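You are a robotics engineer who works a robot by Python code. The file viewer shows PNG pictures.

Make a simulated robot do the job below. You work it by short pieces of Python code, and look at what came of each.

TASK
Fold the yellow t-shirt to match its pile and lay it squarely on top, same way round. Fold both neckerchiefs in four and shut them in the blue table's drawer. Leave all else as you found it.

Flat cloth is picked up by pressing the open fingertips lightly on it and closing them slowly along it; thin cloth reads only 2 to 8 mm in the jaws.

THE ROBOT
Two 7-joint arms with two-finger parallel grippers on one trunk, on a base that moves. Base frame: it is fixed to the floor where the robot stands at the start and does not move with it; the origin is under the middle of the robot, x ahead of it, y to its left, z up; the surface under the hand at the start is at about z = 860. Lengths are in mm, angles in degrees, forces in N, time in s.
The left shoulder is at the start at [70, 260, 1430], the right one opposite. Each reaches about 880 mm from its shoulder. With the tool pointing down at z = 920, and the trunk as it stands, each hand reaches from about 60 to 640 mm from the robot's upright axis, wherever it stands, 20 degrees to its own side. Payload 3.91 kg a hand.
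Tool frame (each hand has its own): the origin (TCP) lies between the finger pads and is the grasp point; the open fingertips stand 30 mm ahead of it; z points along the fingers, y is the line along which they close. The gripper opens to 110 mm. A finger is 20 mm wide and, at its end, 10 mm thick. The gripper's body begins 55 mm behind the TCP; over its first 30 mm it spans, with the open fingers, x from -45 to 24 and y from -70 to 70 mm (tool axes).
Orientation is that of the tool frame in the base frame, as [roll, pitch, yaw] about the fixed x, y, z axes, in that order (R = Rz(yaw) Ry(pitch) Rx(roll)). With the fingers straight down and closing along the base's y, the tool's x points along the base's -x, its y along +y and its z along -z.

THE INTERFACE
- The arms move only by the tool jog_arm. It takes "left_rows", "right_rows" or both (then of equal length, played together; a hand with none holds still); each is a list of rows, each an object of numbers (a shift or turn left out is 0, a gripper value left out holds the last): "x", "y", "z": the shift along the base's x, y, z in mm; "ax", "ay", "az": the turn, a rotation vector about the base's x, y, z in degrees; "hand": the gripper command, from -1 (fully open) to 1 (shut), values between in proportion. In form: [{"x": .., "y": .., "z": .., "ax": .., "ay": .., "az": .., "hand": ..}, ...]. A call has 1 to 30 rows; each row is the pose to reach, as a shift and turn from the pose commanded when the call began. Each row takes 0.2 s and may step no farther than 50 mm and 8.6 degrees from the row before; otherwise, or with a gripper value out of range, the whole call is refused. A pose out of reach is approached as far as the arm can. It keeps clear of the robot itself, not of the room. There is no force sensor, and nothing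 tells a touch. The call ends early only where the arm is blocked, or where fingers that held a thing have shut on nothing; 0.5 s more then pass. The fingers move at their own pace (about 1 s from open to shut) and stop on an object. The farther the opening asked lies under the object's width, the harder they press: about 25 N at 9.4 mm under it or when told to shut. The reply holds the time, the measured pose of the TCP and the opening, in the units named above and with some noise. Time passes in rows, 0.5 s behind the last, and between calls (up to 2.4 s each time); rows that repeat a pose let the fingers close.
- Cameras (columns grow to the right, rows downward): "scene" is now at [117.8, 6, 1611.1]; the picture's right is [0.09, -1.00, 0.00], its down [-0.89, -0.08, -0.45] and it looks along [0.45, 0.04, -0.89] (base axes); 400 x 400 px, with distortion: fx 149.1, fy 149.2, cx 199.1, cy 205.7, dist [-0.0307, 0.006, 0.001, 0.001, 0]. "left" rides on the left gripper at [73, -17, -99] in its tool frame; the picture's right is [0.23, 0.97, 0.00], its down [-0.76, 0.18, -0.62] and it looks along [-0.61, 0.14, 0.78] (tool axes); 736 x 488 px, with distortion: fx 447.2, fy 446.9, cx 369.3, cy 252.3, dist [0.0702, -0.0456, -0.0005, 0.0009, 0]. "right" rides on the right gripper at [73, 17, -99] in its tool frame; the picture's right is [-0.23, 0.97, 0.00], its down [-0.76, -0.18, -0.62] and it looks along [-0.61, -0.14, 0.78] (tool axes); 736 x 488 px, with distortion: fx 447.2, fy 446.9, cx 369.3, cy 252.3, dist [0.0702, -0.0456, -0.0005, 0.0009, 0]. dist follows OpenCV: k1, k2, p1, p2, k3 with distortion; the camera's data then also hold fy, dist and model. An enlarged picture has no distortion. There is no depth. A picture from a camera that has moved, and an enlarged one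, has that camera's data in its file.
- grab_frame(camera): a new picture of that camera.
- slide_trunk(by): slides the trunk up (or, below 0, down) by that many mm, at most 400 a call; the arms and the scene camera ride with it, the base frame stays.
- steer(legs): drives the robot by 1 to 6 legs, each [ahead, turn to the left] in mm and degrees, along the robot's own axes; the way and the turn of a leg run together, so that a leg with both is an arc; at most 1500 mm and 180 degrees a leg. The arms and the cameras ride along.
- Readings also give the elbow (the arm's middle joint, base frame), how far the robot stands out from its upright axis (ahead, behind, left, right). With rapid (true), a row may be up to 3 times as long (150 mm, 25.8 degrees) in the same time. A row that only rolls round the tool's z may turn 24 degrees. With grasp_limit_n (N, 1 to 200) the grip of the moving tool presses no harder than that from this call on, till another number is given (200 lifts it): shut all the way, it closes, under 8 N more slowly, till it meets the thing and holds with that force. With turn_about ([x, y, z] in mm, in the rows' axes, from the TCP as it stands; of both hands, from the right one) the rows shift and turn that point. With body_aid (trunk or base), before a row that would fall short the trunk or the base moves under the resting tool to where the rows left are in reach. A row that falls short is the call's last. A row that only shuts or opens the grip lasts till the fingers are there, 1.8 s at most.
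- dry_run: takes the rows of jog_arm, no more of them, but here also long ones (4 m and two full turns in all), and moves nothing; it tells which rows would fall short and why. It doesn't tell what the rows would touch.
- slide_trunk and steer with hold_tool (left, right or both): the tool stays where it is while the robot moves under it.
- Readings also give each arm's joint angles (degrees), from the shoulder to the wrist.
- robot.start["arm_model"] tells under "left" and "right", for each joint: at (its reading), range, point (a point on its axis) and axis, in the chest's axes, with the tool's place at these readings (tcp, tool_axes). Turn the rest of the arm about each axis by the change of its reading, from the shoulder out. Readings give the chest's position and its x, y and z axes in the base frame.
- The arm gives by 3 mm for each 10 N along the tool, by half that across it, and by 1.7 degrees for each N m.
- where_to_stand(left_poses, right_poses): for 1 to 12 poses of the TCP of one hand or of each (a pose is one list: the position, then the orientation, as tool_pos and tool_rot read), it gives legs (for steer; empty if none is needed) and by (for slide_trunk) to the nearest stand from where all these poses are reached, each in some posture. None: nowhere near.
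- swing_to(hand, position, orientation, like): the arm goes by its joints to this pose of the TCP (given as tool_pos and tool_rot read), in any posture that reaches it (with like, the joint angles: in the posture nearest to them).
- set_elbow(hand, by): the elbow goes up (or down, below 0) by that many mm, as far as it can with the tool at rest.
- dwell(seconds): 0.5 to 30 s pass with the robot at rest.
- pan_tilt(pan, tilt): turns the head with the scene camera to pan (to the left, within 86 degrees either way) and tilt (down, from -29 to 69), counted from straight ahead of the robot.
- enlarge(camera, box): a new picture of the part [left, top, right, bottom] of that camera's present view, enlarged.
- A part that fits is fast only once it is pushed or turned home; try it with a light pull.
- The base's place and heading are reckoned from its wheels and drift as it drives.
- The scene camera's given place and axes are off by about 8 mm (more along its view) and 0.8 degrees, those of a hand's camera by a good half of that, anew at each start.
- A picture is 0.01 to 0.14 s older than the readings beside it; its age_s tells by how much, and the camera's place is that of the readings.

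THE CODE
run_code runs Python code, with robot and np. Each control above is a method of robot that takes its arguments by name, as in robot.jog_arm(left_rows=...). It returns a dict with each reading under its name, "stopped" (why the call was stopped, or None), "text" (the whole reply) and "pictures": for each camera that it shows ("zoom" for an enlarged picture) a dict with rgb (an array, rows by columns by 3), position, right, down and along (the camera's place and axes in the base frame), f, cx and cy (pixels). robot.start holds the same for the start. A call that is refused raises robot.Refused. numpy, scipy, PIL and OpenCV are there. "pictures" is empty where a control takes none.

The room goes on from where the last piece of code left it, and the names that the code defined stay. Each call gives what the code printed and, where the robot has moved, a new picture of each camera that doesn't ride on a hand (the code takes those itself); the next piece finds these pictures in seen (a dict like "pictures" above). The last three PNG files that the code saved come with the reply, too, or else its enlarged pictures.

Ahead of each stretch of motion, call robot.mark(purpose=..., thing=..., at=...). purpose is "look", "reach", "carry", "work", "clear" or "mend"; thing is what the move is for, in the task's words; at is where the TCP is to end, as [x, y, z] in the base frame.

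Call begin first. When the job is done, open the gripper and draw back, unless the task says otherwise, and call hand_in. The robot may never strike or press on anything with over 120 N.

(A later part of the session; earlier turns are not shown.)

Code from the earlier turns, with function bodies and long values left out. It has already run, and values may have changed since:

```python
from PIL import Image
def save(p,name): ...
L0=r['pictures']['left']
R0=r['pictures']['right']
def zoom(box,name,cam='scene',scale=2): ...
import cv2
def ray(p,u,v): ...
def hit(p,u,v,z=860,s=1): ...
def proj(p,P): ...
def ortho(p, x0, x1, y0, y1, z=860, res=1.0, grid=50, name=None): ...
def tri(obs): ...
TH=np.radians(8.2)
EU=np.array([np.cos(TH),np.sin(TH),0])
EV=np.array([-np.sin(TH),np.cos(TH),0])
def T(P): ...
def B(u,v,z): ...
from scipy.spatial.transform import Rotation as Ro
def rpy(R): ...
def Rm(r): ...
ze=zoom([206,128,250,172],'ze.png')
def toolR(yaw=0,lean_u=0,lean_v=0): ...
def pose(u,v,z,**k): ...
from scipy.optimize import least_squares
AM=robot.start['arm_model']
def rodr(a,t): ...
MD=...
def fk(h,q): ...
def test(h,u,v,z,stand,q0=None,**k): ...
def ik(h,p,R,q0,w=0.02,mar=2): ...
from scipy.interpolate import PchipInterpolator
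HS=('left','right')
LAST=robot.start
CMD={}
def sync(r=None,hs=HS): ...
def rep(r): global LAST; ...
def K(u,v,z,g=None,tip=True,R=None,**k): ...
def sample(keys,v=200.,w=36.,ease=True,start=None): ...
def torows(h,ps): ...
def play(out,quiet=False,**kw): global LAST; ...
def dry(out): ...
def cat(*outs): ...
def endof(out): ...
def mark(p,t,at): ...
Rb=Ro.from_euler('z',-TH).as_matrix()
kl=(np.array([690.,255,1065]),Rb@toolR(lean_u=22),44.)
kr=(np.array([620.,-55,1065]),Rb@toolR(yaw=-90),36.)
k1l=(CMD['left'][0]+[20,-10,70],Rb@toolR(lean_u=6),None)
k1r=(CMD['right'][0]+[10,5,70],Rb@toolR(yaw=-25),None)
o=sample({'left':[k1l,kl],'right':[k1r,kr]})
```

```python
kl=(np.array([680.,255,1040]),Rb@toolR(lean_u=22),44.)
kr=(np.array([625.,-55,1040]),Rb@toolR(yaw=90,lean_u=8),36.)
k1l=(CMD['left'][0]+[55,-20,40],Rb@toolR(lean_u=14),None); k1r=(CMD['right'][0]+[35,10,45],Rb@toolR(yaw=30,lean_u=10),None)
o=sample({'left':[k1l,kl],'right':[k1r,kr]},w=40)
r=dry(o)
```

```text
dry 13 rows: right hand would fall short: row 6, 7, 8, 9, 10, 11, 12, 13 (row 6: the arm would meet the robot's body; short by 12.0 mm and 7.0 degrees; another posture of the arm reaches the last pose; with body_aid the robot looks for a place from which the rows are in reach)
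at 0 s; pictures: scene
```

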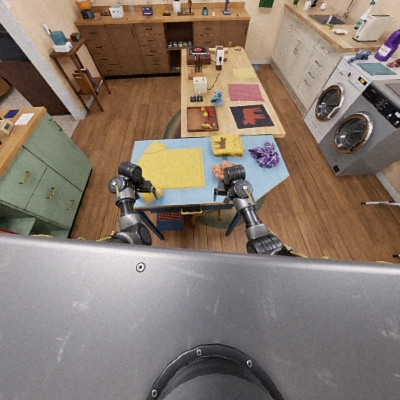

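```python
for yw,l1,l2 in [(-90,10,8),(-90,16,15),(90,20,20)]:
    kr=(np.array([635.,-55,1035]),Rb@toolR(yaw=yw,lean_u=l2),36.)
    k1r=(CMD['right'][0]+[45,10,40],Rb@toolR(yaw=yw/3,lean_u=l1),None)
    o=sample({'left':[k1l,kl],'right':[k1r,kr]},w=40)
    r=dry(o)
```

```text
dry 13 rows: every row is in reach
dry 13 rows: every row is in reach
dry 13 rows: every row is in reach
at 0 s; pictures: scene
```

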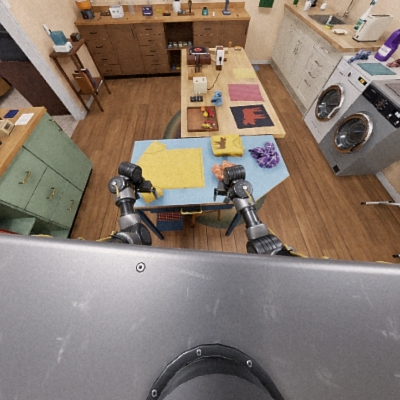

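```python
kr=(np.array([635.,-55,1035]),Rb@toolR(yaw=-90,lean_u=8),36.)
k1r=(CMD['right'][0]+[45,10,40],Rb@toolR(yaw=-30,lean_u=10),None)
o=sample({'left':[k1l,kl],'right':[k1r,kr]},w=40)
mark('reach','yellow t-shirt',B(965,250,970))
play(o)
r=robot.steer(legs=[[50,8.3],[235,0]]); sync(r); rep(r)
if not r['stopped']:
    r=robot.slide_trunk(by=-70); sync(r); rep(r); print(r['text'])
def zoomT(u0,u1,v0,v1,z=860,name=None,res=None,grid=50,scale=2,raw=None):
    """enlarge the scene camera on a table-frame box; save a top-down rectified picture"""
    p=robot.grab_frame(camera='scene')['pictures']['scene']
    uv=proj(p,[B(u,v,z) for u in (u0,u1) for v in (v0,v1)])
    lo=uv.min(0); hi=uv.max(0); c=(lo+hi)/2; s=(hi-lo).max()/2+2
    box=[int(max(0,c[0]-s)),int(max(0,c[1]-s)),int(min(400,c[0]+s+1)),int(min(400,c[1]+s+1))]
    zz=robot.enlarge(camera='scene',box=box)['pictures']['zoom']
    if name: orthoT(zz,u0,u1,v0,v1,z,res or max(u1-u0,v1-v0)/900,grid,name)
    if raw:
        im=Image.fromarray(np.asarray(zz['rgb']).astype(np.uint8)); im.resize((im.width*scale,im.height*scale),Image.LANCZOS).save(raw)
    return zz
def pT(p):
    q=dict(p)
    for k in ('position','right','down','along'): q[k]=T(p[k])
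    return q
def orthoT(p,u0,u1,v0,v1,z=860,res=1.,grid=50,name=None): return ortho(pT(p),u0,u1,v0,v1,z,res,grid,name)
s1=zoomT(560,1080,-130,420,name='a.png')
s2=zoomT(560,1080,-620,-100,name='b.png',raw='c.png')
```

```text
left uvz [ 709.9  155.4 1040.5] dev [0.5 0.  0.5] ang 0.3 gap 44.2 q [ 36   2   4  74 -35 -88  31] elb [ 354.  229. 1143.]
right uvz [ 620.8 -145.1 1035.3] dev [ 0.2 -0.1  0.3] ang 0.2 gap 36.2 q [ 42 -13 -28  61  37 -99  83] elb [ 307. -208. 1176.]
t 3.1 stopped: None base [-1.3, 1.7, -0.1] chest z 1429.9
left uvz [ 968.8  247.5 1040.7] dev [0. 0. 0.] ang 0.0 gap 44.2 q [ 36   2   4  74 -35 -88  31] elb [ 608.  271. 1143.]
right uvz [ 921.9  -62.1 1035.7] dev [0. 0. 0.] ang 0.0 gap 36.2 q [ 42 -13 -28  62  37 -99  83] elb [ 621. -167. 1175.]
t 6.3 stopped: None base [287.2, 37.4, 7.8] chest z 1430.0
left uvz [969.6 247.3 971.1] dev [0. 0. 0.] ang 0.0 gap 44.2 q [ 36   2   4  74 -35 -88  31] elb [ 608.  271. 1073.]
right uvz [922.5 -62.1 965.6] dev [0. 0. 0.] ang 0.0 gap 36.2 q [ 42 -13 -28  62  38 -99  83] elb [ 621. -167. 1106.]
t 7.8 stopped: None base [287.3, 37.4, 7.8] chest z 1360.4
clock: 7.8
left_tool_pos: [924.4, 383.1, 971.1]
left_tool_rot: [-179.8, 22.1, -171.9]
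left_finger_gap: 44.2
left_joint angles: [36.1, 2.2, 3.9, 74.1, -35.3, -87.9, 31.1]
left_elbow: [563.0, 355.0, 1073.0]
right_tool_pos: [921.9, 70.1, 965.6]
right_tool_rot: [172.1, 0.1, 98.0]
right_finger_gap: 36.2
right_joint angles: [41.7, -12.8, -27.9, 61.6, 37.7, -99.0, 82.6]
right_elbow: [639.0, -77.0, 1106.0]
trunk travel left (down, up): [-870.0, 70.0]
robot x, y, heading: [287.3, 37.4, 7.8]
stands out: [700.0, 280.0, 350.0, 330.0]
chest position: [285.9, 37.5, 1360.4]
chest axes: [[0.9906, 0.1369, 0.0], [-0.1369, 0.9906, 0.0], [0.0, 0.0, 1.0]]
head pan, tilt: [5.0, 63.1]
at 8 s; pictures: scene, a.png, b.png, c.png
```

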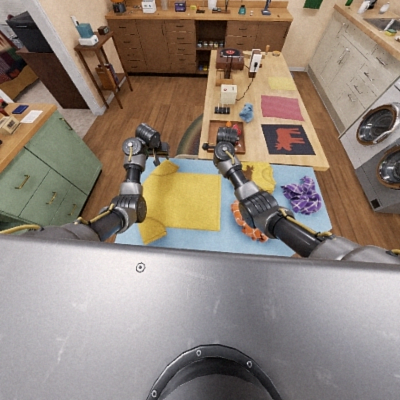

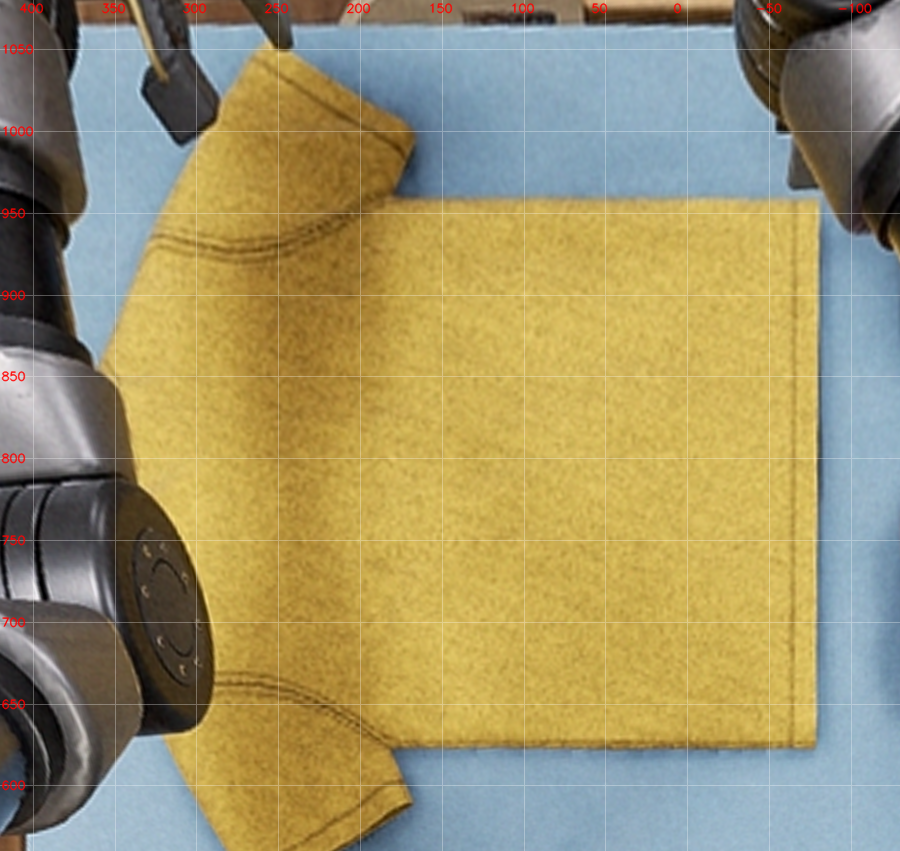

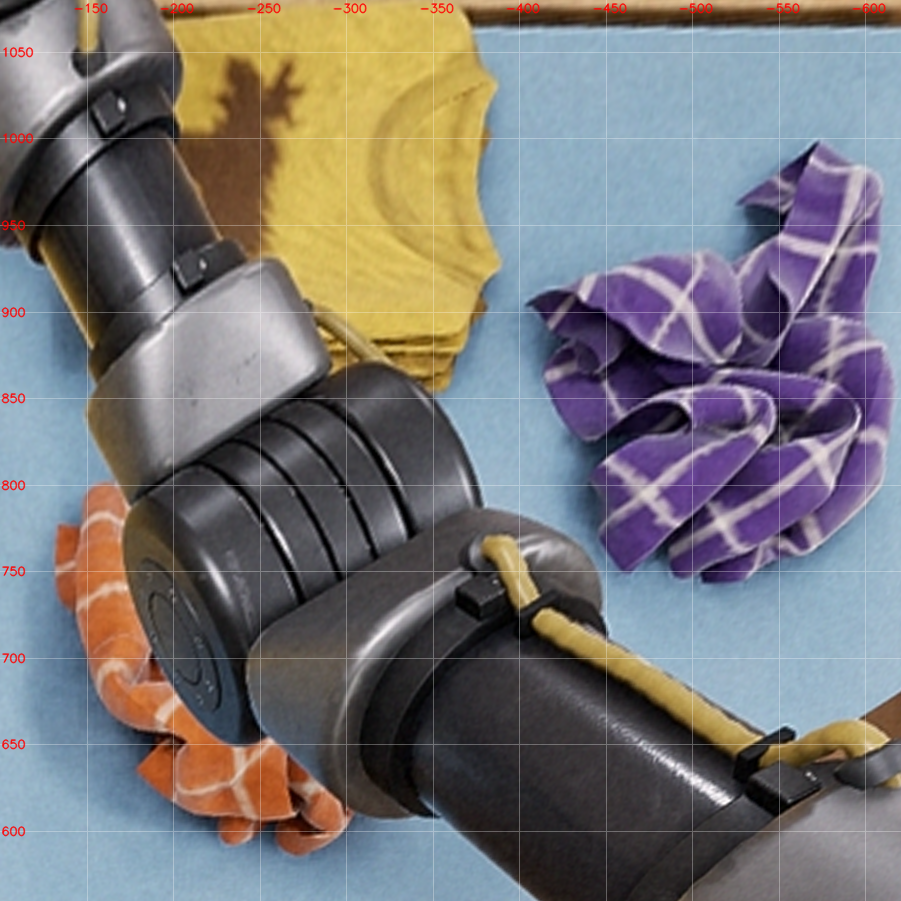

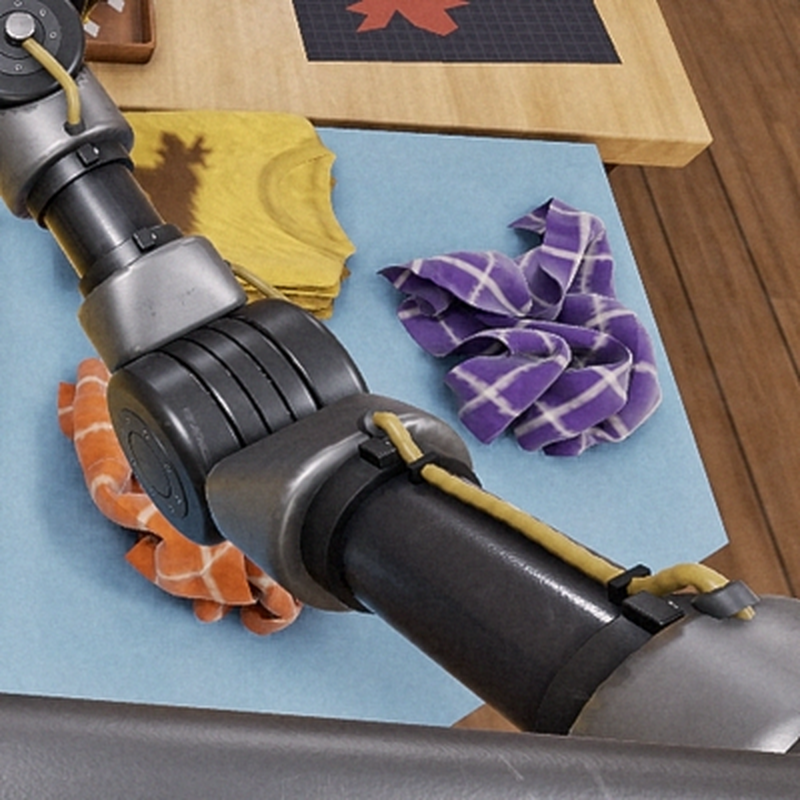

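```python
def grab(c,name=None):
    p=robot.grab_frame(camera=c)['pictures'][c]
    if name: save(p,name)
    return p
L1=grab('left'); R1=grab('right')
def side(names,out):
    ims=[Image.open(n) for n in names]; W=sum(i.width for i in ims); H=max(i.height for i in ims)
    im=Image.new('RGB',(W,H)); x=0
    for i in ims: im.paste(i,(x,0)); x+=i.width
    im.save(out)
save(L1,'t1.png'); save(R1,'t2.png')
orthoT(L1,800,1100,120,420,862,.5,50,'t3.png'); orthoT(R1,780,1080,-200,100,862,.5,50,'t4.png')
side(['t1.png','t2.png'],'a.png'); side(['t3.png','t4.png'],'b.png')
print(tri([(ze,698,372,2),(s2,356,251,2)]),tri([(ze,643,188,2),(s2,335,155,2)]),tri([(ze,667,526,2),(s2,336,316,2)]))
```

```text
(array([ 934.8, -231.9,  901. ]), [np.float64(3.1), np.float64(3.1)]) (array([1031.6, -214.8,  902.7]), [np.float64(2.7), np.float64(2.7)]) (array([ 890.6, -228.4,  868.8]), [np.float64(4.8), np.float64(4.8)])
at 8 s; pictures: t4.png, a.png, b.png
```

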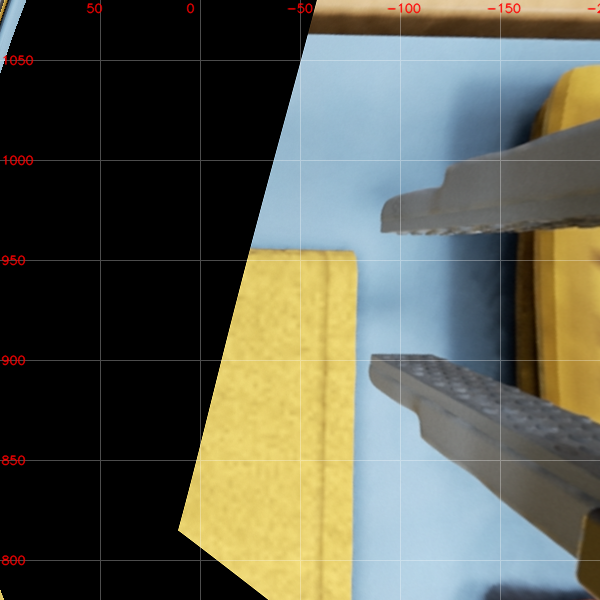

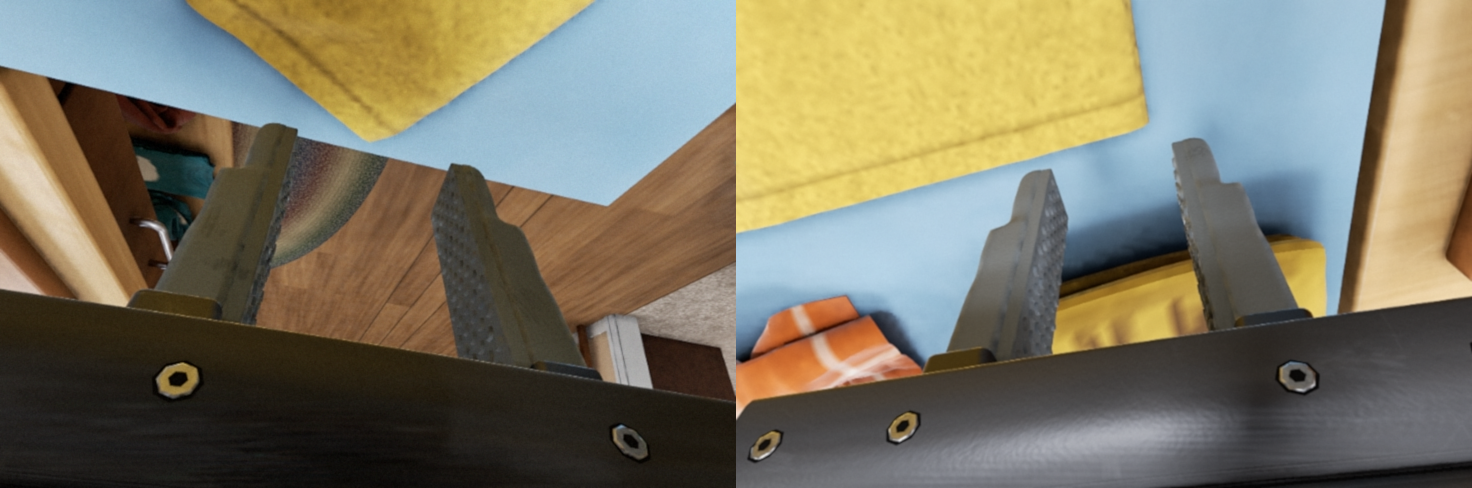

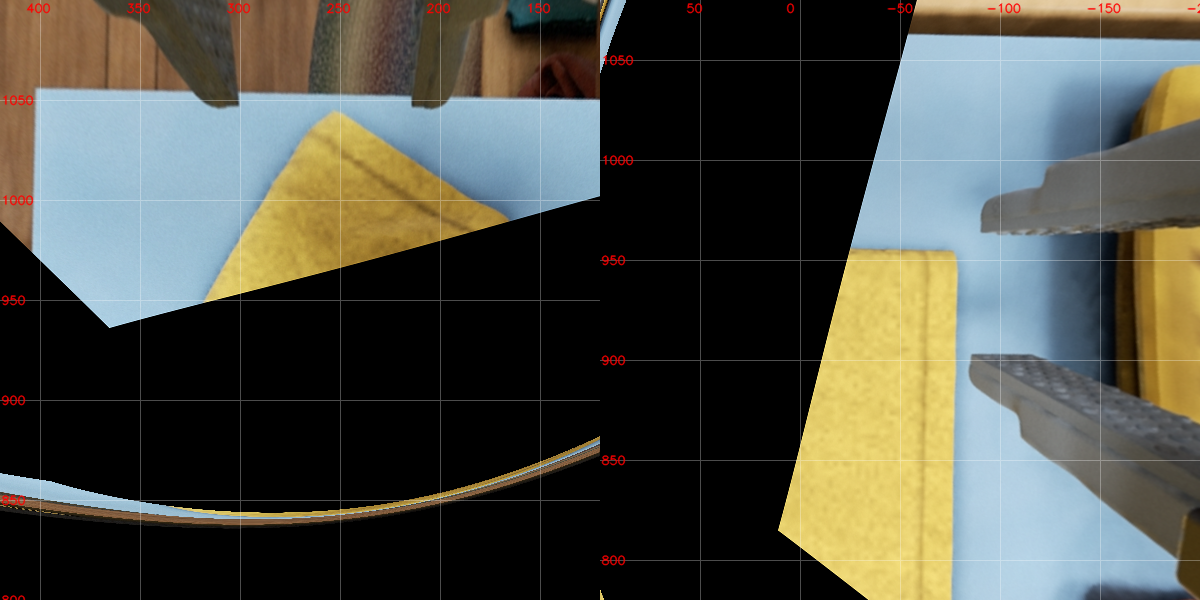

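```python
def tipproj(p,h,gap,r):
    P=np.array(r[h+'_tool_pos']); R=Rm(r[h+'_tool_rot'])
    return proj(p,[P+R@np.array([x,y,30.]) for x in (10,-10) for y in (-gap/2,gap/2)])
print('L1',tipproj(L1,'left',44.2,LAST)); print('R1',tipproj(R1,'right',36.2,LAST))
print('L0',tipproj(L0,'left',110,robot.start)); print('R0',tipproj(R0,'right',110,robot.start))
def ov(p,pts,name,box,s=4):
    im=Image.fromarray(np.asarray(p['rgb']).astype(np.uint8)).crop(box); im=im.resize((im.width*s,im.height*s),Image.BICUBIC); a=np.array(im)
    for u,v in pts: cv2.drawMarker(a,(int((u-box[0]+.5)*s),int((v-box[1]+.5)*s)),(255,0,0),cv2.MARKER_CROSS,12,1)
    Image.fromarray(a).save(name)
ov(L1,tipproj(L1,'left',44.2,LAST),'a.png',(230,90,520,250))
ov(R1,tipproj(R1,'right',36.2,LAST),'b.png',(240,90,530,250))
```

```text
L1 [[306.8 146.6]
 [443.5 175.6]
 [298.5 200.8]
 [424.6 225.3]]
R1 [[307.9 171.9]
 [418.9 148.1]
 [325.8 221.7]
 [428.3 201.5]]
L0 [[195.3 121.5]
 [539.  194.6]
 [196.3 180. ]
 [513.1 241.7]]
R0 [[200.6 193.7]
 [541.3 120.5]
 [226.3 240.4]
 [540.6 178.8]]
at 8 s; pictures: a.png, b.png
```

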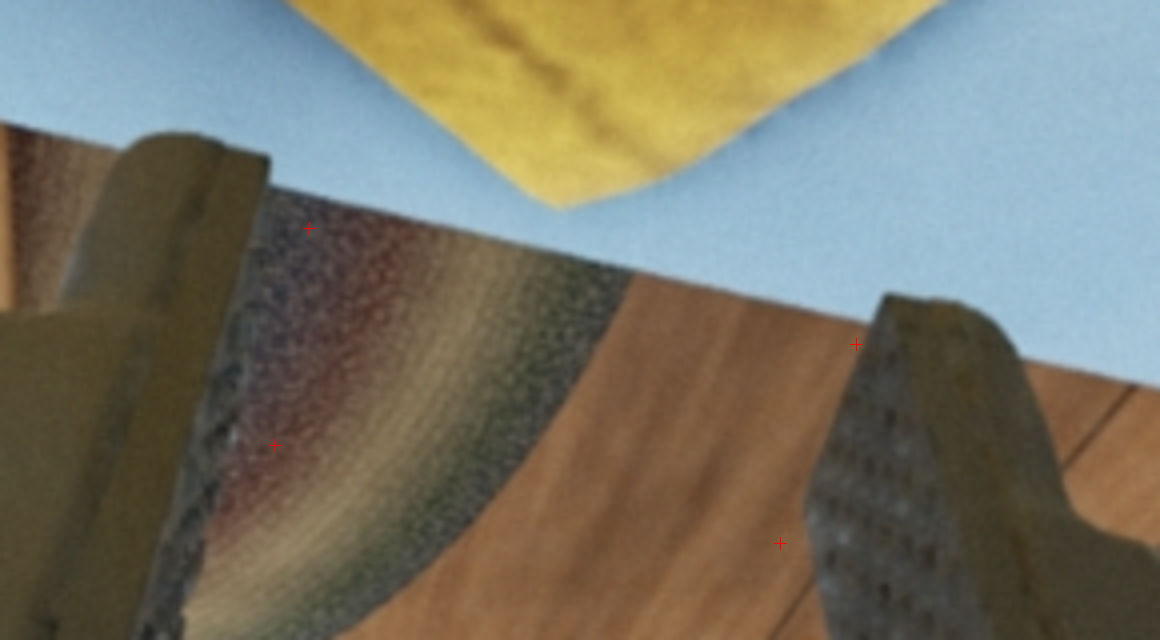

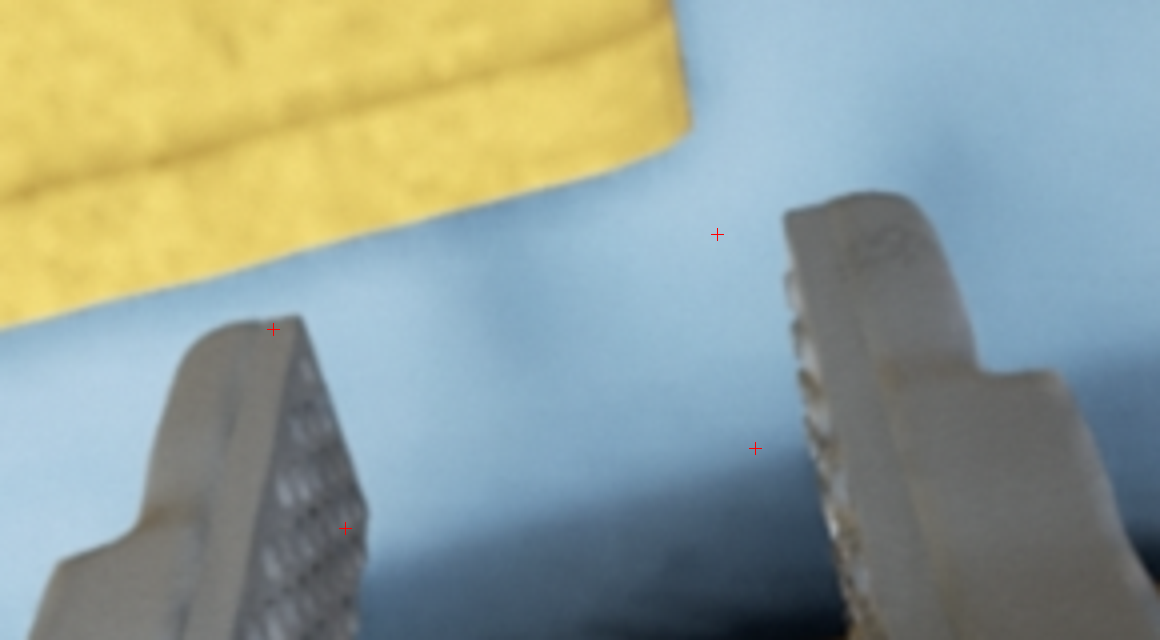

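```python
def ov2(p,boxes,name,s=6):
    ims=[]
    for b in boxes:
        im=Image.fromarray(np.asarray(p['rgb']).astype(np.uint8)).crop(b); im=im.resize((im.width*s,im.height*s),Image.BICUBIC); a=np.array(im)
        a=np.clip(a.astype(float)*1.3,0,255).astype(np.uint8)
        for x in range((b[0]//20+1)*20,b[2],20): cv2.putText(a,str(x),(int((x-b[0]+.5)*s)-12,12),0,.4,(255,0,0),1); cv2.line(a,(int((x-b[0]+.5)*s),14),(int((x-b[0]+.5)*s),26),(255,0,0),1)
        for y in range((b[1]//20+1)*20,b[3],20): cv2.putText(a,str(y),(14,int((y-b[1]+.5)*s)+4),0,.4,(255,0,0),1); cv2.line(a,(0,int((y-b[1]+.5)*s)),(12,int((y-b[1]+.5)*s)),(255,0,0),1)
        ims.append(a)
    Image.fromarray(np.hstack(ims)).save(name)
ov2(L0,[(120,80,220,200),(500,160,600,280)],'a.png'); ov2(R0,[(160,160,260,280),(530,90,630,210)],'b.png')
```

```text
at 8 s; pictures: a.png, b.png
```

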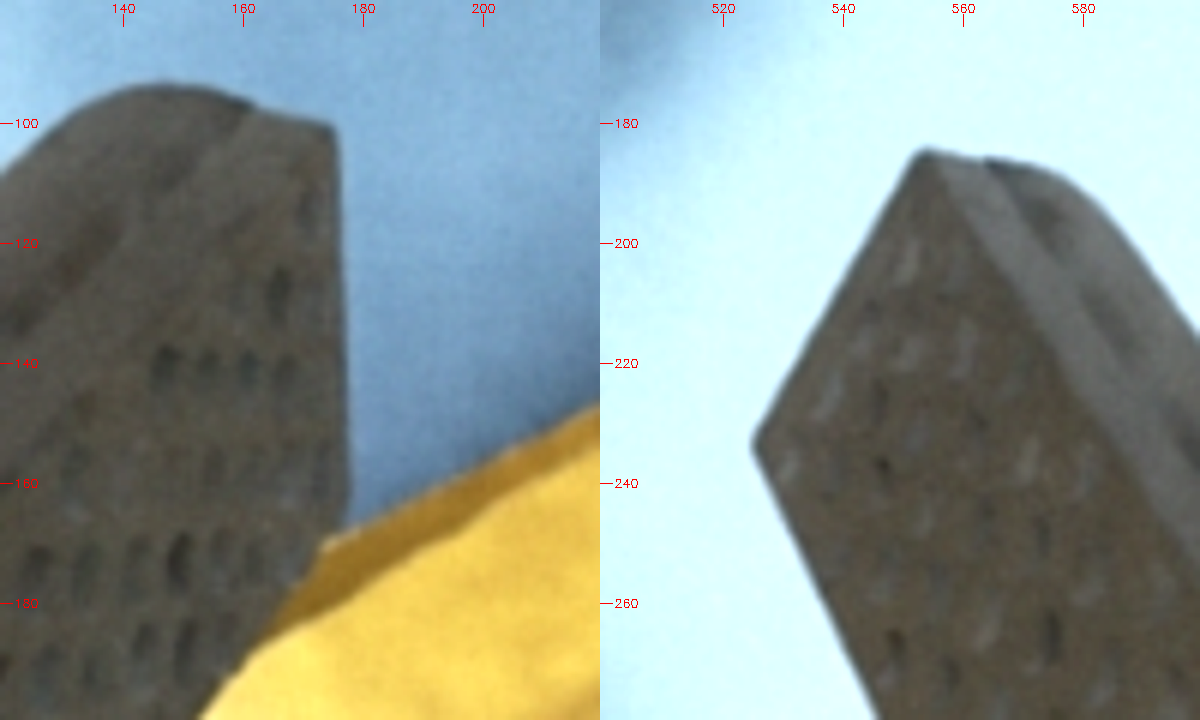

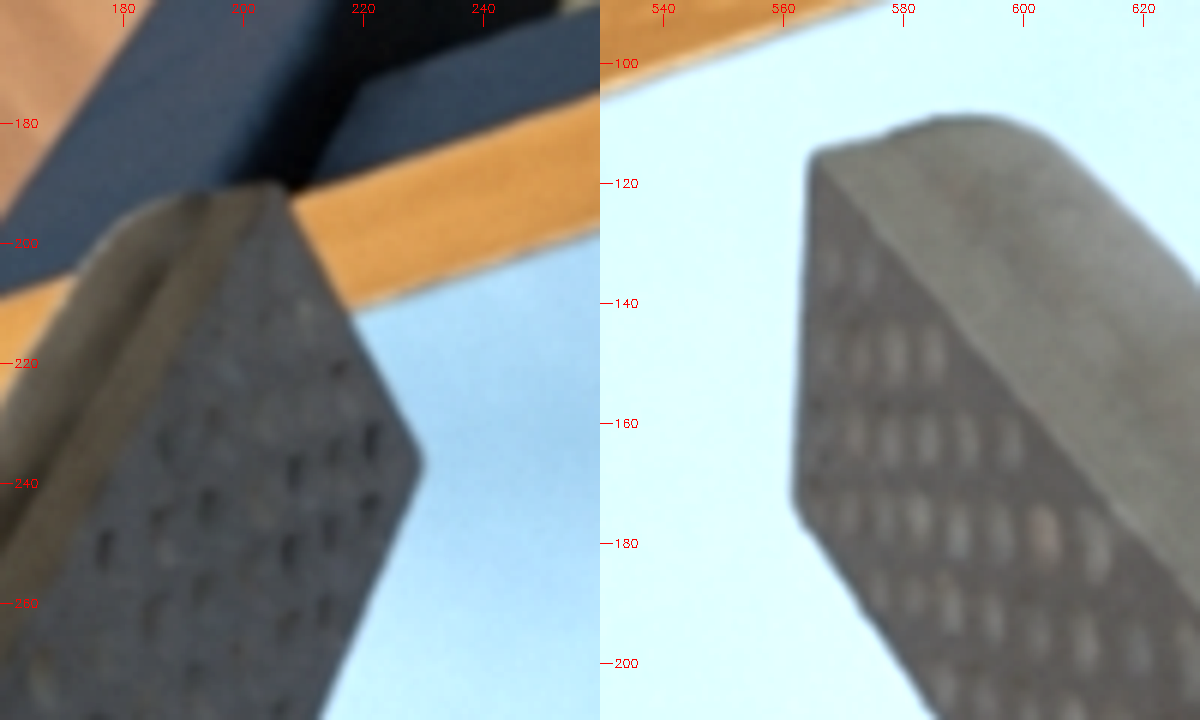

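```python
def corr(p,c):
    q=dict(p); A=np.stack([p['right'],p['down'],p['along']],1)
    U,_,Vt=np.linalg.svd(A); A=U@Vt
    q['position']=np.array(p['position'])+A@c[:3]; A2=A@Ro.from_rotvec(np.radians(c[3:6])).as_matrix()
    q['right'],q['down'],q['along']=A2.T; return q
R_hover=LAST
tipobs=[('left',L0,robot.start,110.1,[(175.5,100),(553,184),(178,165),(524.5,233.5)]),('left',L1,R_hover,44.2,[(297,129),(451,163),None,(431,215)]),
 ('right',R0,robot.start,110.1,[(205.5,189),(564.5,114.5),(230.5,237),(561.5,174)]),('right',R1,R_hover,36.2,[(314.7,168.5),(436,143),(331.5,217),None])]
def resid(x):
    c={'left':x[:6],'right':x[6:12]}; dz,dg,dw=x[12:15]; out=[]
    for h,p,r,g,uv in tipobs:
        P=np.array(r[h+'_tool_pos']); R=Rm(r[h+'_tool_rot'])
        pr=proj(corr(p,c[h]),[P+R@np.array([xx,y,30.+dz]) for xx in (10+dw,-10-dw) for y in (-g/2-dg,g/2+dg)])
        for a,b in zip(pr,uv):
            if b is not None: out+=list((a-b)/1.2)
    out+=list(x[:3]/4)+list(x[3:6]/.4)+list(x[6:9]/4)+list(x[9:12]/.4)+[dz/2,dg/1,dw/1]
    return np.array(out)
s=least_squares(resid,np.zeros(15)); np.set_printoptions(precision=2); print(s.x); print(s.fun); np.set_printoptions(precision=1)
CC={'left':s.x[:6],'right':s.x[6:12]}
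for nm,p,h,uvs in [('L1',L1,'left',[(370,142),(608,205),(0,66),(250,110)]),('R1',R1,'right',[(412,125),(602,310),(648,5)]),('L0',L0,'left',[(389,62),(190,254),(330,0),(735,42)]),('R0',R0,'right',[(55,265),(735,38)])]:
    for uv in uvs: print(nm,uv,T(hit(p,*uv,860)),T(hit(corr(p,CC[h]),*uv,860)))
```

```text
[ 0.13  3.24  8.39 -0.1   0.1  -0.08 -3.12  1.45  2.28 -0.13 -0.18 -0.38
 -1.35  1.18 -0.22]
[ 0.07  0.65 -0.05 -0.33  0.24 -0.67  0.07 -0.03 -0.19 -0.    0.13 -0.13
 -0.3   0.54 -0.3   0.58 -0.42 -0.01 -0.18 -0.28 -0.3  -0.26  0.18 -0.38
  0.51 -0.42  0.47  0.89  0.03  0.81  2.1  -0.26  0.26 -0.2  -0.78  0.36
  0.57 -0.33 -0.44 -0.96 -0.68  1.18 -0.22]
L1 (370, 142) [1046.9  254.   860. ] [1054.7  256.2  860. ]
L1 (608, 205) [1057.5  404.4  860. ] [1064.9  405.6  860. ]
L1 (0, 66) [1051.8   68.6  860. ] [1060.    71.9  860. ]
L1 (250, 110) [1043.3  189.3  860. ] [1051.2  191.9  860. ]
R1 (412, 125) [954.5 -78.8 860. ] [949.7 -80.  860. ]
R1 (602, 310) [1060.8 -250.4  860. ] [1055.4 -249.5  860. ]
R1 (648, 5) [1064.2  -56.4  860. ] [1058.   -57.3  860. ]
L0 (389, 62) [518.7 267.8 860. ] [525.5 268.5 860. ]
L0 (190, 254) [612.9 183.8 860. ] [617.4 186.9 860. ]
L0 (330, 0) [501.6 246.6 860. ] [508.9 247.8 860. ]
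L0 (735, 42) [503.4 383.6 860. ] [510.4 381.2 860. ]
R0 (55, 265) [ 501.3 -345.9  860. ] [ 503.5 -351.3  860. ]
R0 (735, 38) [507.9 -35.4 860. ] [507.9 -41.2 860. ]
at 8 s; pictures: none, as the robot has not moved
```

```python
_grab=grab
def grab(c,name=None):
    p=_grab(c,name); return corr(p,CC[c]) if c in CC else p
def hands(name='a.png'):
    a=grab('left','t1.png'); b=grab('right','t2.png'); side(['t1.png','t2.png'],name); return a,b
o=sample({'left':[K(1022,244,890,40,lean_u=22),K(1028,243,868,40,lean_u=22),K(1028,243,862.2,40,lean_u=22)],
          'right':[K(931,-64,888,30,yaw=-90),K(931,-64,864.5,30,yaw=-90),K(931,-64,858.5,30,yaw=-90)]},v=[150,80,20])
r=dry(o)
if 'every row' in r['text']:
    mark('reach','yellow t-shirt',o['left'][-1][0]); play(o); hands()
```

```text
dry 7 rows: every row is in reach
left uvz [1016.4  243.6  893.2] dev [-0.3  0.6  3.2] ang 0.5 gap 39.7 q [ 44   6 -11  45 -22 -64  29] elb [ 645.  287. 1112.]
right uvz [931.2 -63.3 892.1] dev [0.2 0.7 3.6] ang 0.4 gap 30.1 q [ 48 -18 -13  34  23 -84  89] elb [ 644. -144. 1142.]
t 10.0 stopped: None base [287.2, 37.4, 7.8] chest z 1360.0
at 10 s; pictures: scene, t1.png, t2.png, a.png
```

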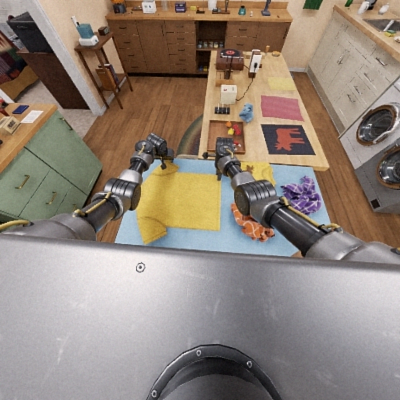

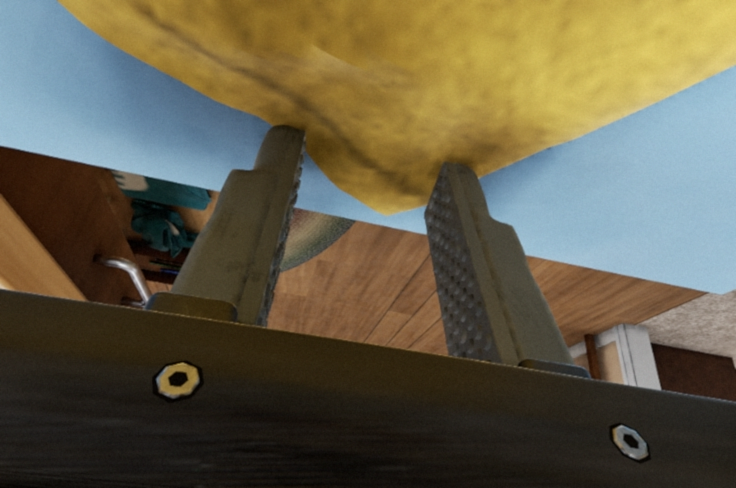

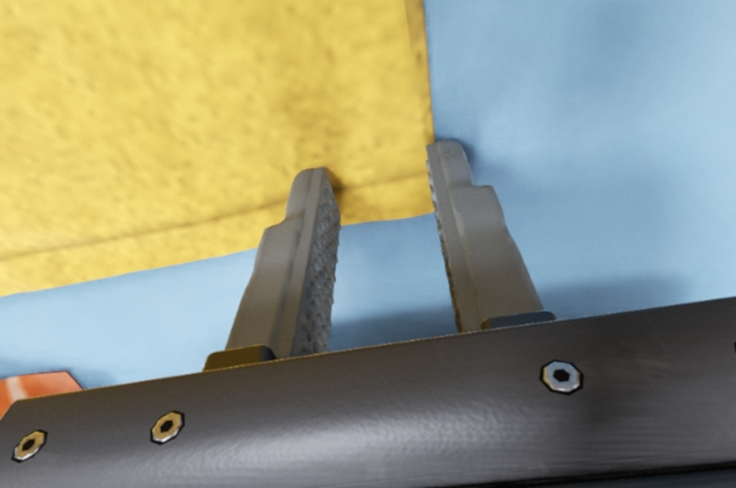

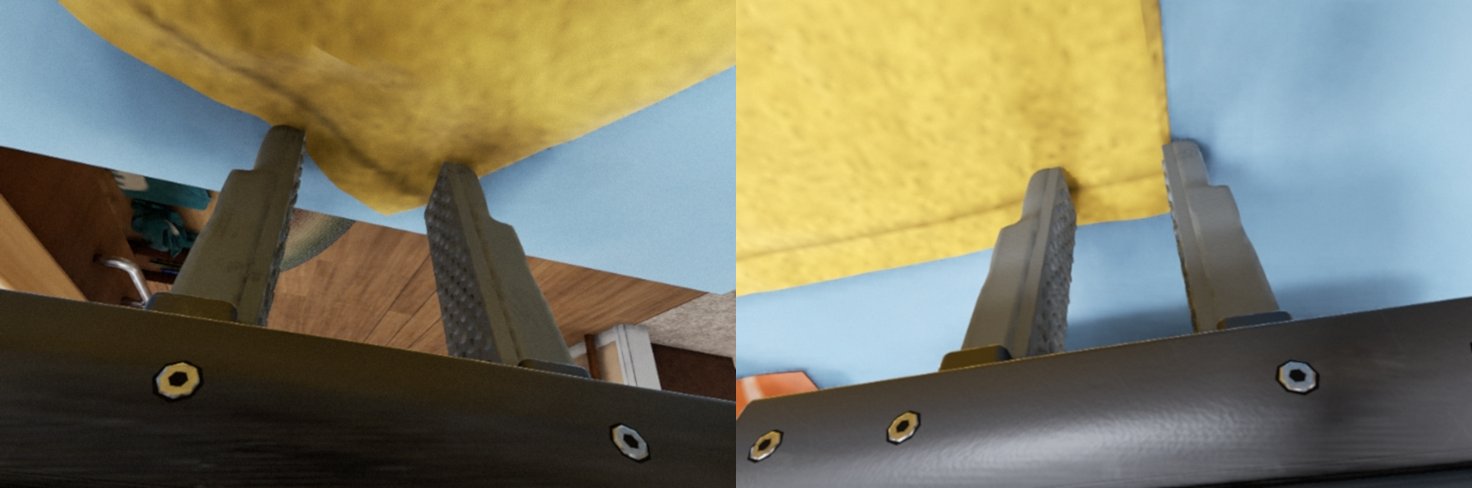

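```python
def pinch(shift={},hs=HS,dz=0.,n=6):
    out={}
    for h in hs:
        p,R,g=CMD[h]; s=np.array(shift.get(h,np.zeros(3)),float)
        gs=list(np.linspace(g,0,n+1)[1:])+[0,0]
        fr=[max(0,(i-.5)/n) for i in range(1,n+1)]+[1,1]
        out[h]=[(p+s*f+np.array([0,0,dz]),R,gg) for f,gg in zip(fr,gs)]
    return out
mark('reach','yellow t-shirt',CMD['left'][0])
play(pinch({'right':-EU*9},dz=1.0)); hands()
```

```text
left uvz [1016.8  242.7  893.3] dev [ 0.  -0.3  2.3] ang 0.4 gap 4.2 q [ 44   6 -11  46 -22 -65  29] elb [ 645.  287. 1111.]
right uvz [923.4 -63.5 892.4] dev [1.4 0.5 2.9] ang 0.2 gap 5.4 q [ 45 -17 -15  40  25 -87  87] elb [ 633. -147. 1127.]
t 11.7 stopped: None base [287.3, 37.4, 7.8] chest z 1360.0
at 12 s; pictures: scene, t1.png, t2.png, a.png
```

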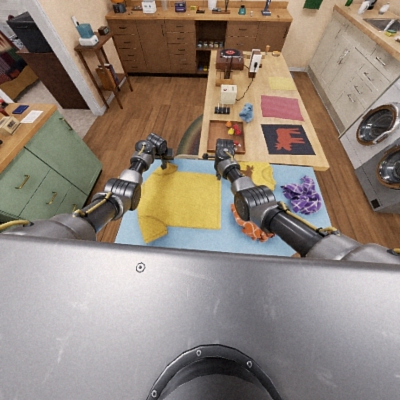

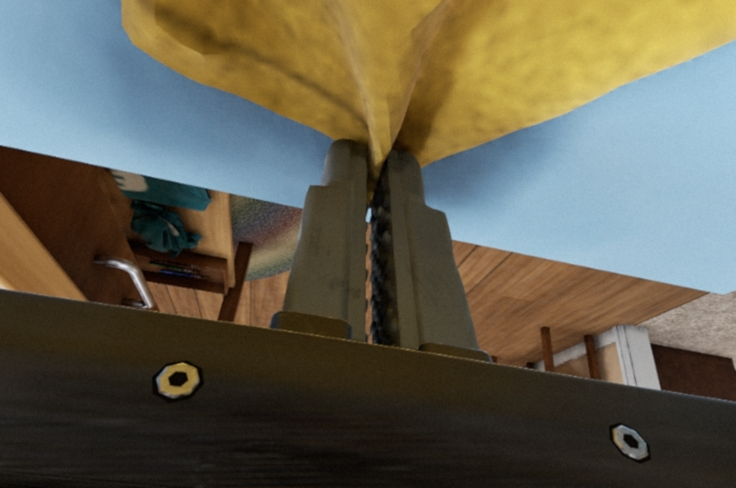

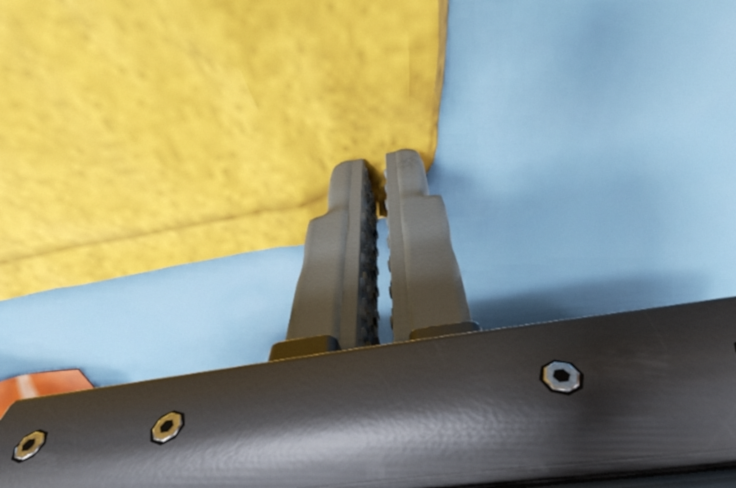

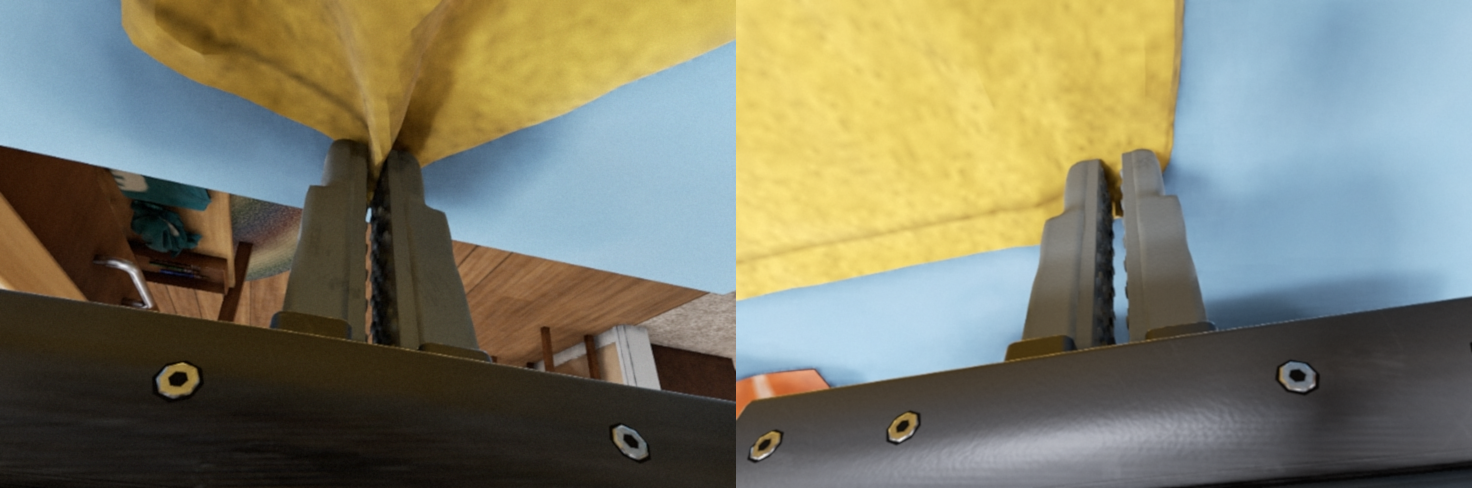

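```python
def tips(h,r=None):
    r=r or LAST; P=np.array(r[h+'_tool_pos']); R=Rm(r[h+'_tool_rot']); g=r[h+'_finger_gap']
    return [P+R@np.array([x,y,29.]) for x in (10,-10) for y in (-g/2-10,-g/2,g/2,g/2+10)]
def tipzoom(h,name,half=17):
    p=_grab('scene'); c=proj(p,np.mean(tips(h),0))[0]
    z=robot.enlarge(camera='scene',box=[int(c[0]-half),int(c[1]-half),int(c[0]+half),int(c[1]+half)])['pictures']['zoom']
    a=np.array(Image.fromarray(np.asarray(z['rgb']).astype(np.uint8)).resize((800,800),Image.BICUBIC))
    for u,v in proj(z,tips(h)): cv2.circle(a,(int(u*2+.5),int(v*2+.5)),2,(255,0,0),-1)
    Image.fromarray(a).save(name); print(h,proj(z,tips(h))*2+.5); return z
zl=tipzoom('left','a.png'); zr=tipzoom('right','b.png'); R_p1=LAST
```

```text
left [[457.8 456.3]
 [419.6 454. ]
 [403.5 453. ]
 [365.4 450.7]
 [464.8 381.3]
 [426.6 379. ]
 [410.6 378.1]
 [372.5 375.8]]
right [[358.  445.7]
 [359.2 411.7]
 [359.9 393.4]
 [361.1 359.9]
 [442.1 451.3]
 [442.9 417.1]
 [443.3 398.9]
 [444.1 365.3]]
at 12 s; pictures: a.png, b.png
```

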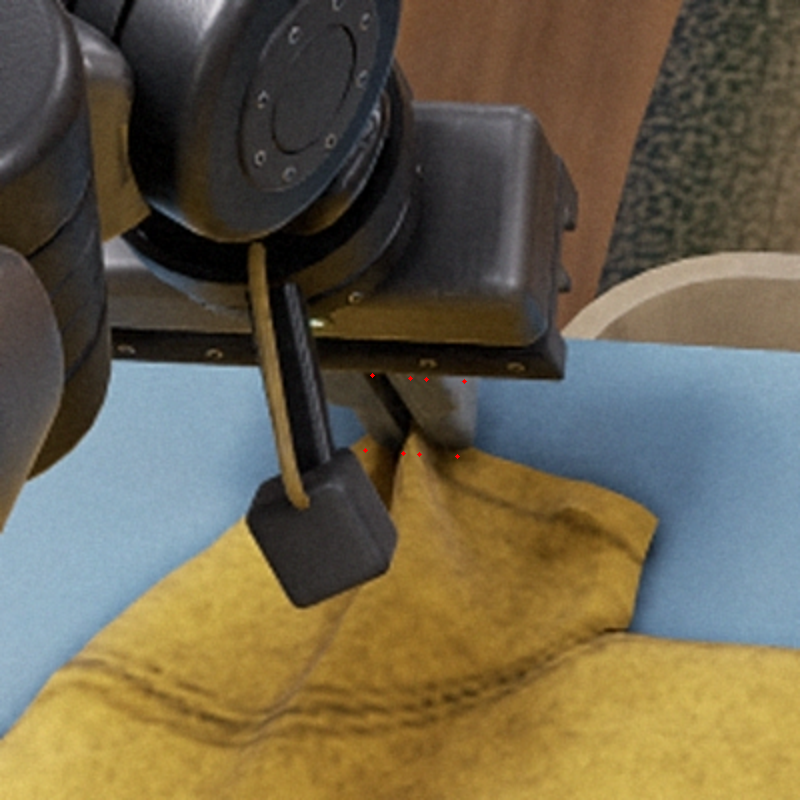

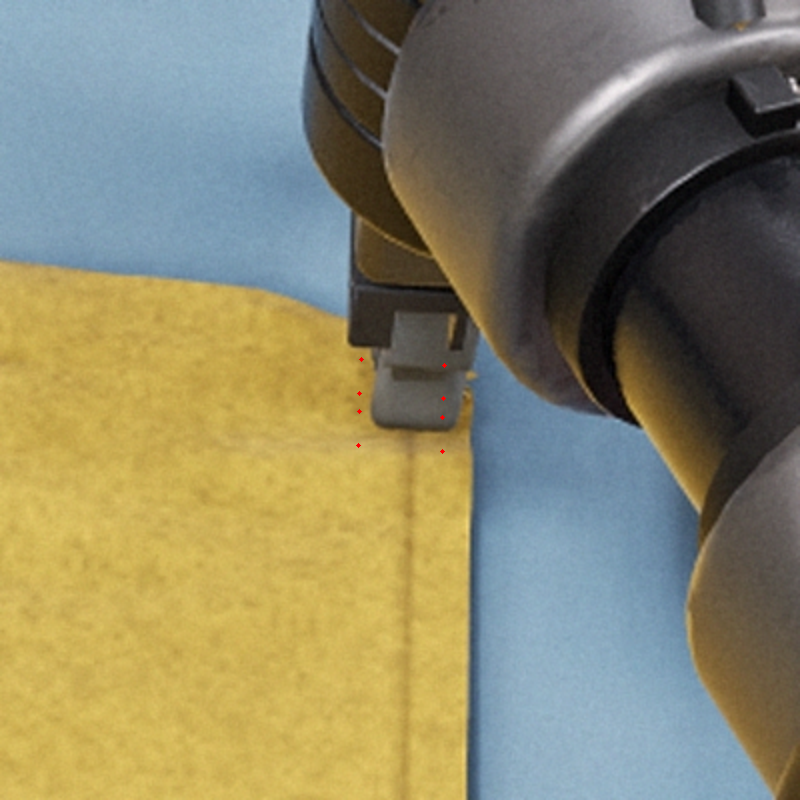

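```python
SC_OFF=-3*EU+3*EV
def zoomT(u0,u1,v0,v1,z=860,name=None,res=None,grid=50,scale=2,raw=None):
    p=robot.grab_frame(camera='scene')['pictures']['scene']
    uv=proj(p,[B(u,v,z) for u in (u0,u1) for v in (v0,v1)])
    lo=uv.min(0); hi=uv.max(0); c=(lo+hi)/2; s=min((hi-lo).max()/2+2,199)
    c=np.clip(c,s,399-s)
    box=[int(max(0,c[0]-s)),int(max(0,c[1]-s)),int(min(400,c[0]+s+1)),int(min(400,c[1]+s+1))]
    zz=dict(robot.enlarge(camera='scene',box=box)['pictures']['zoom']); zz['position']=np.array(zz['position'])+SC_OFF
    if name: orthoT(zz,u0,u1,v0,v1,z,res or max(u1-u0,v1-v0)/900,grid,name)
    if raw:
        im=Image.fromarray(np.asarray(zz['rgb']).astype(np.uint8)); im.resize((im.width*scale,im.height*scale),Image.LANCZOS).save(raw)
    return zz
def arc(p0,p1,H,k0,k1,n=8,g=None):
    ks=[]
    for i in range(1,n+1):
        a=np.pi*i/n; f=(1-np.cos(a))/2; p=np.array(p0,float)*(1-f)+np.array(p1,float)*f; p[2]+=H*np.sin(a)
        s=i/n; kk={k:k0.get(k,0)*(1-s)+k1.get(k,0)*s for k in set(k0)|set(k1)}
        ks.append(K(*p,g,**kk))
    return ks
kl=arc((1028,243,864),(737,243,884),112,dict(lean_u=22),dict(lean_u=36))
kr=arc((922,-64,861),(822,-64,876),40,dict(yaw=-90),dict(yaw=-90,lean_u=35))
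o=sample({'left':kl,'right':kr},v=130)
r=dry(o)
if 'every row' in r['text']:
    mark('work','yellow t-shirt',o['left'][-1][0]); play(o); hands(); zoomT(560,1080,-130,420,name='b.png',raw='c.png')
```

```text
dry 17 rows: every row is in reach
left uvz [719.9 243.3 907.5] dev [ 0.5  0.3 -0.8] ang 0.3 gap 4.2 q [ -8  22 -20 123  -2 -75  31] elb [ 338.  386. 1004.]
right uvz [804.9 -64.3 900. ] dev [ 0.1 -0.3 -0.6] ang 0.0 gap 2.6 q [ 22   8 -63  96  48 -80 105] elb [ 515. -289. 1016.]
t 16.1 stopped: None base [287.3, 37.4, 7.8] chest z 1359.9
at 16 s; pictures: scene, a.png, b.png, c.png
```

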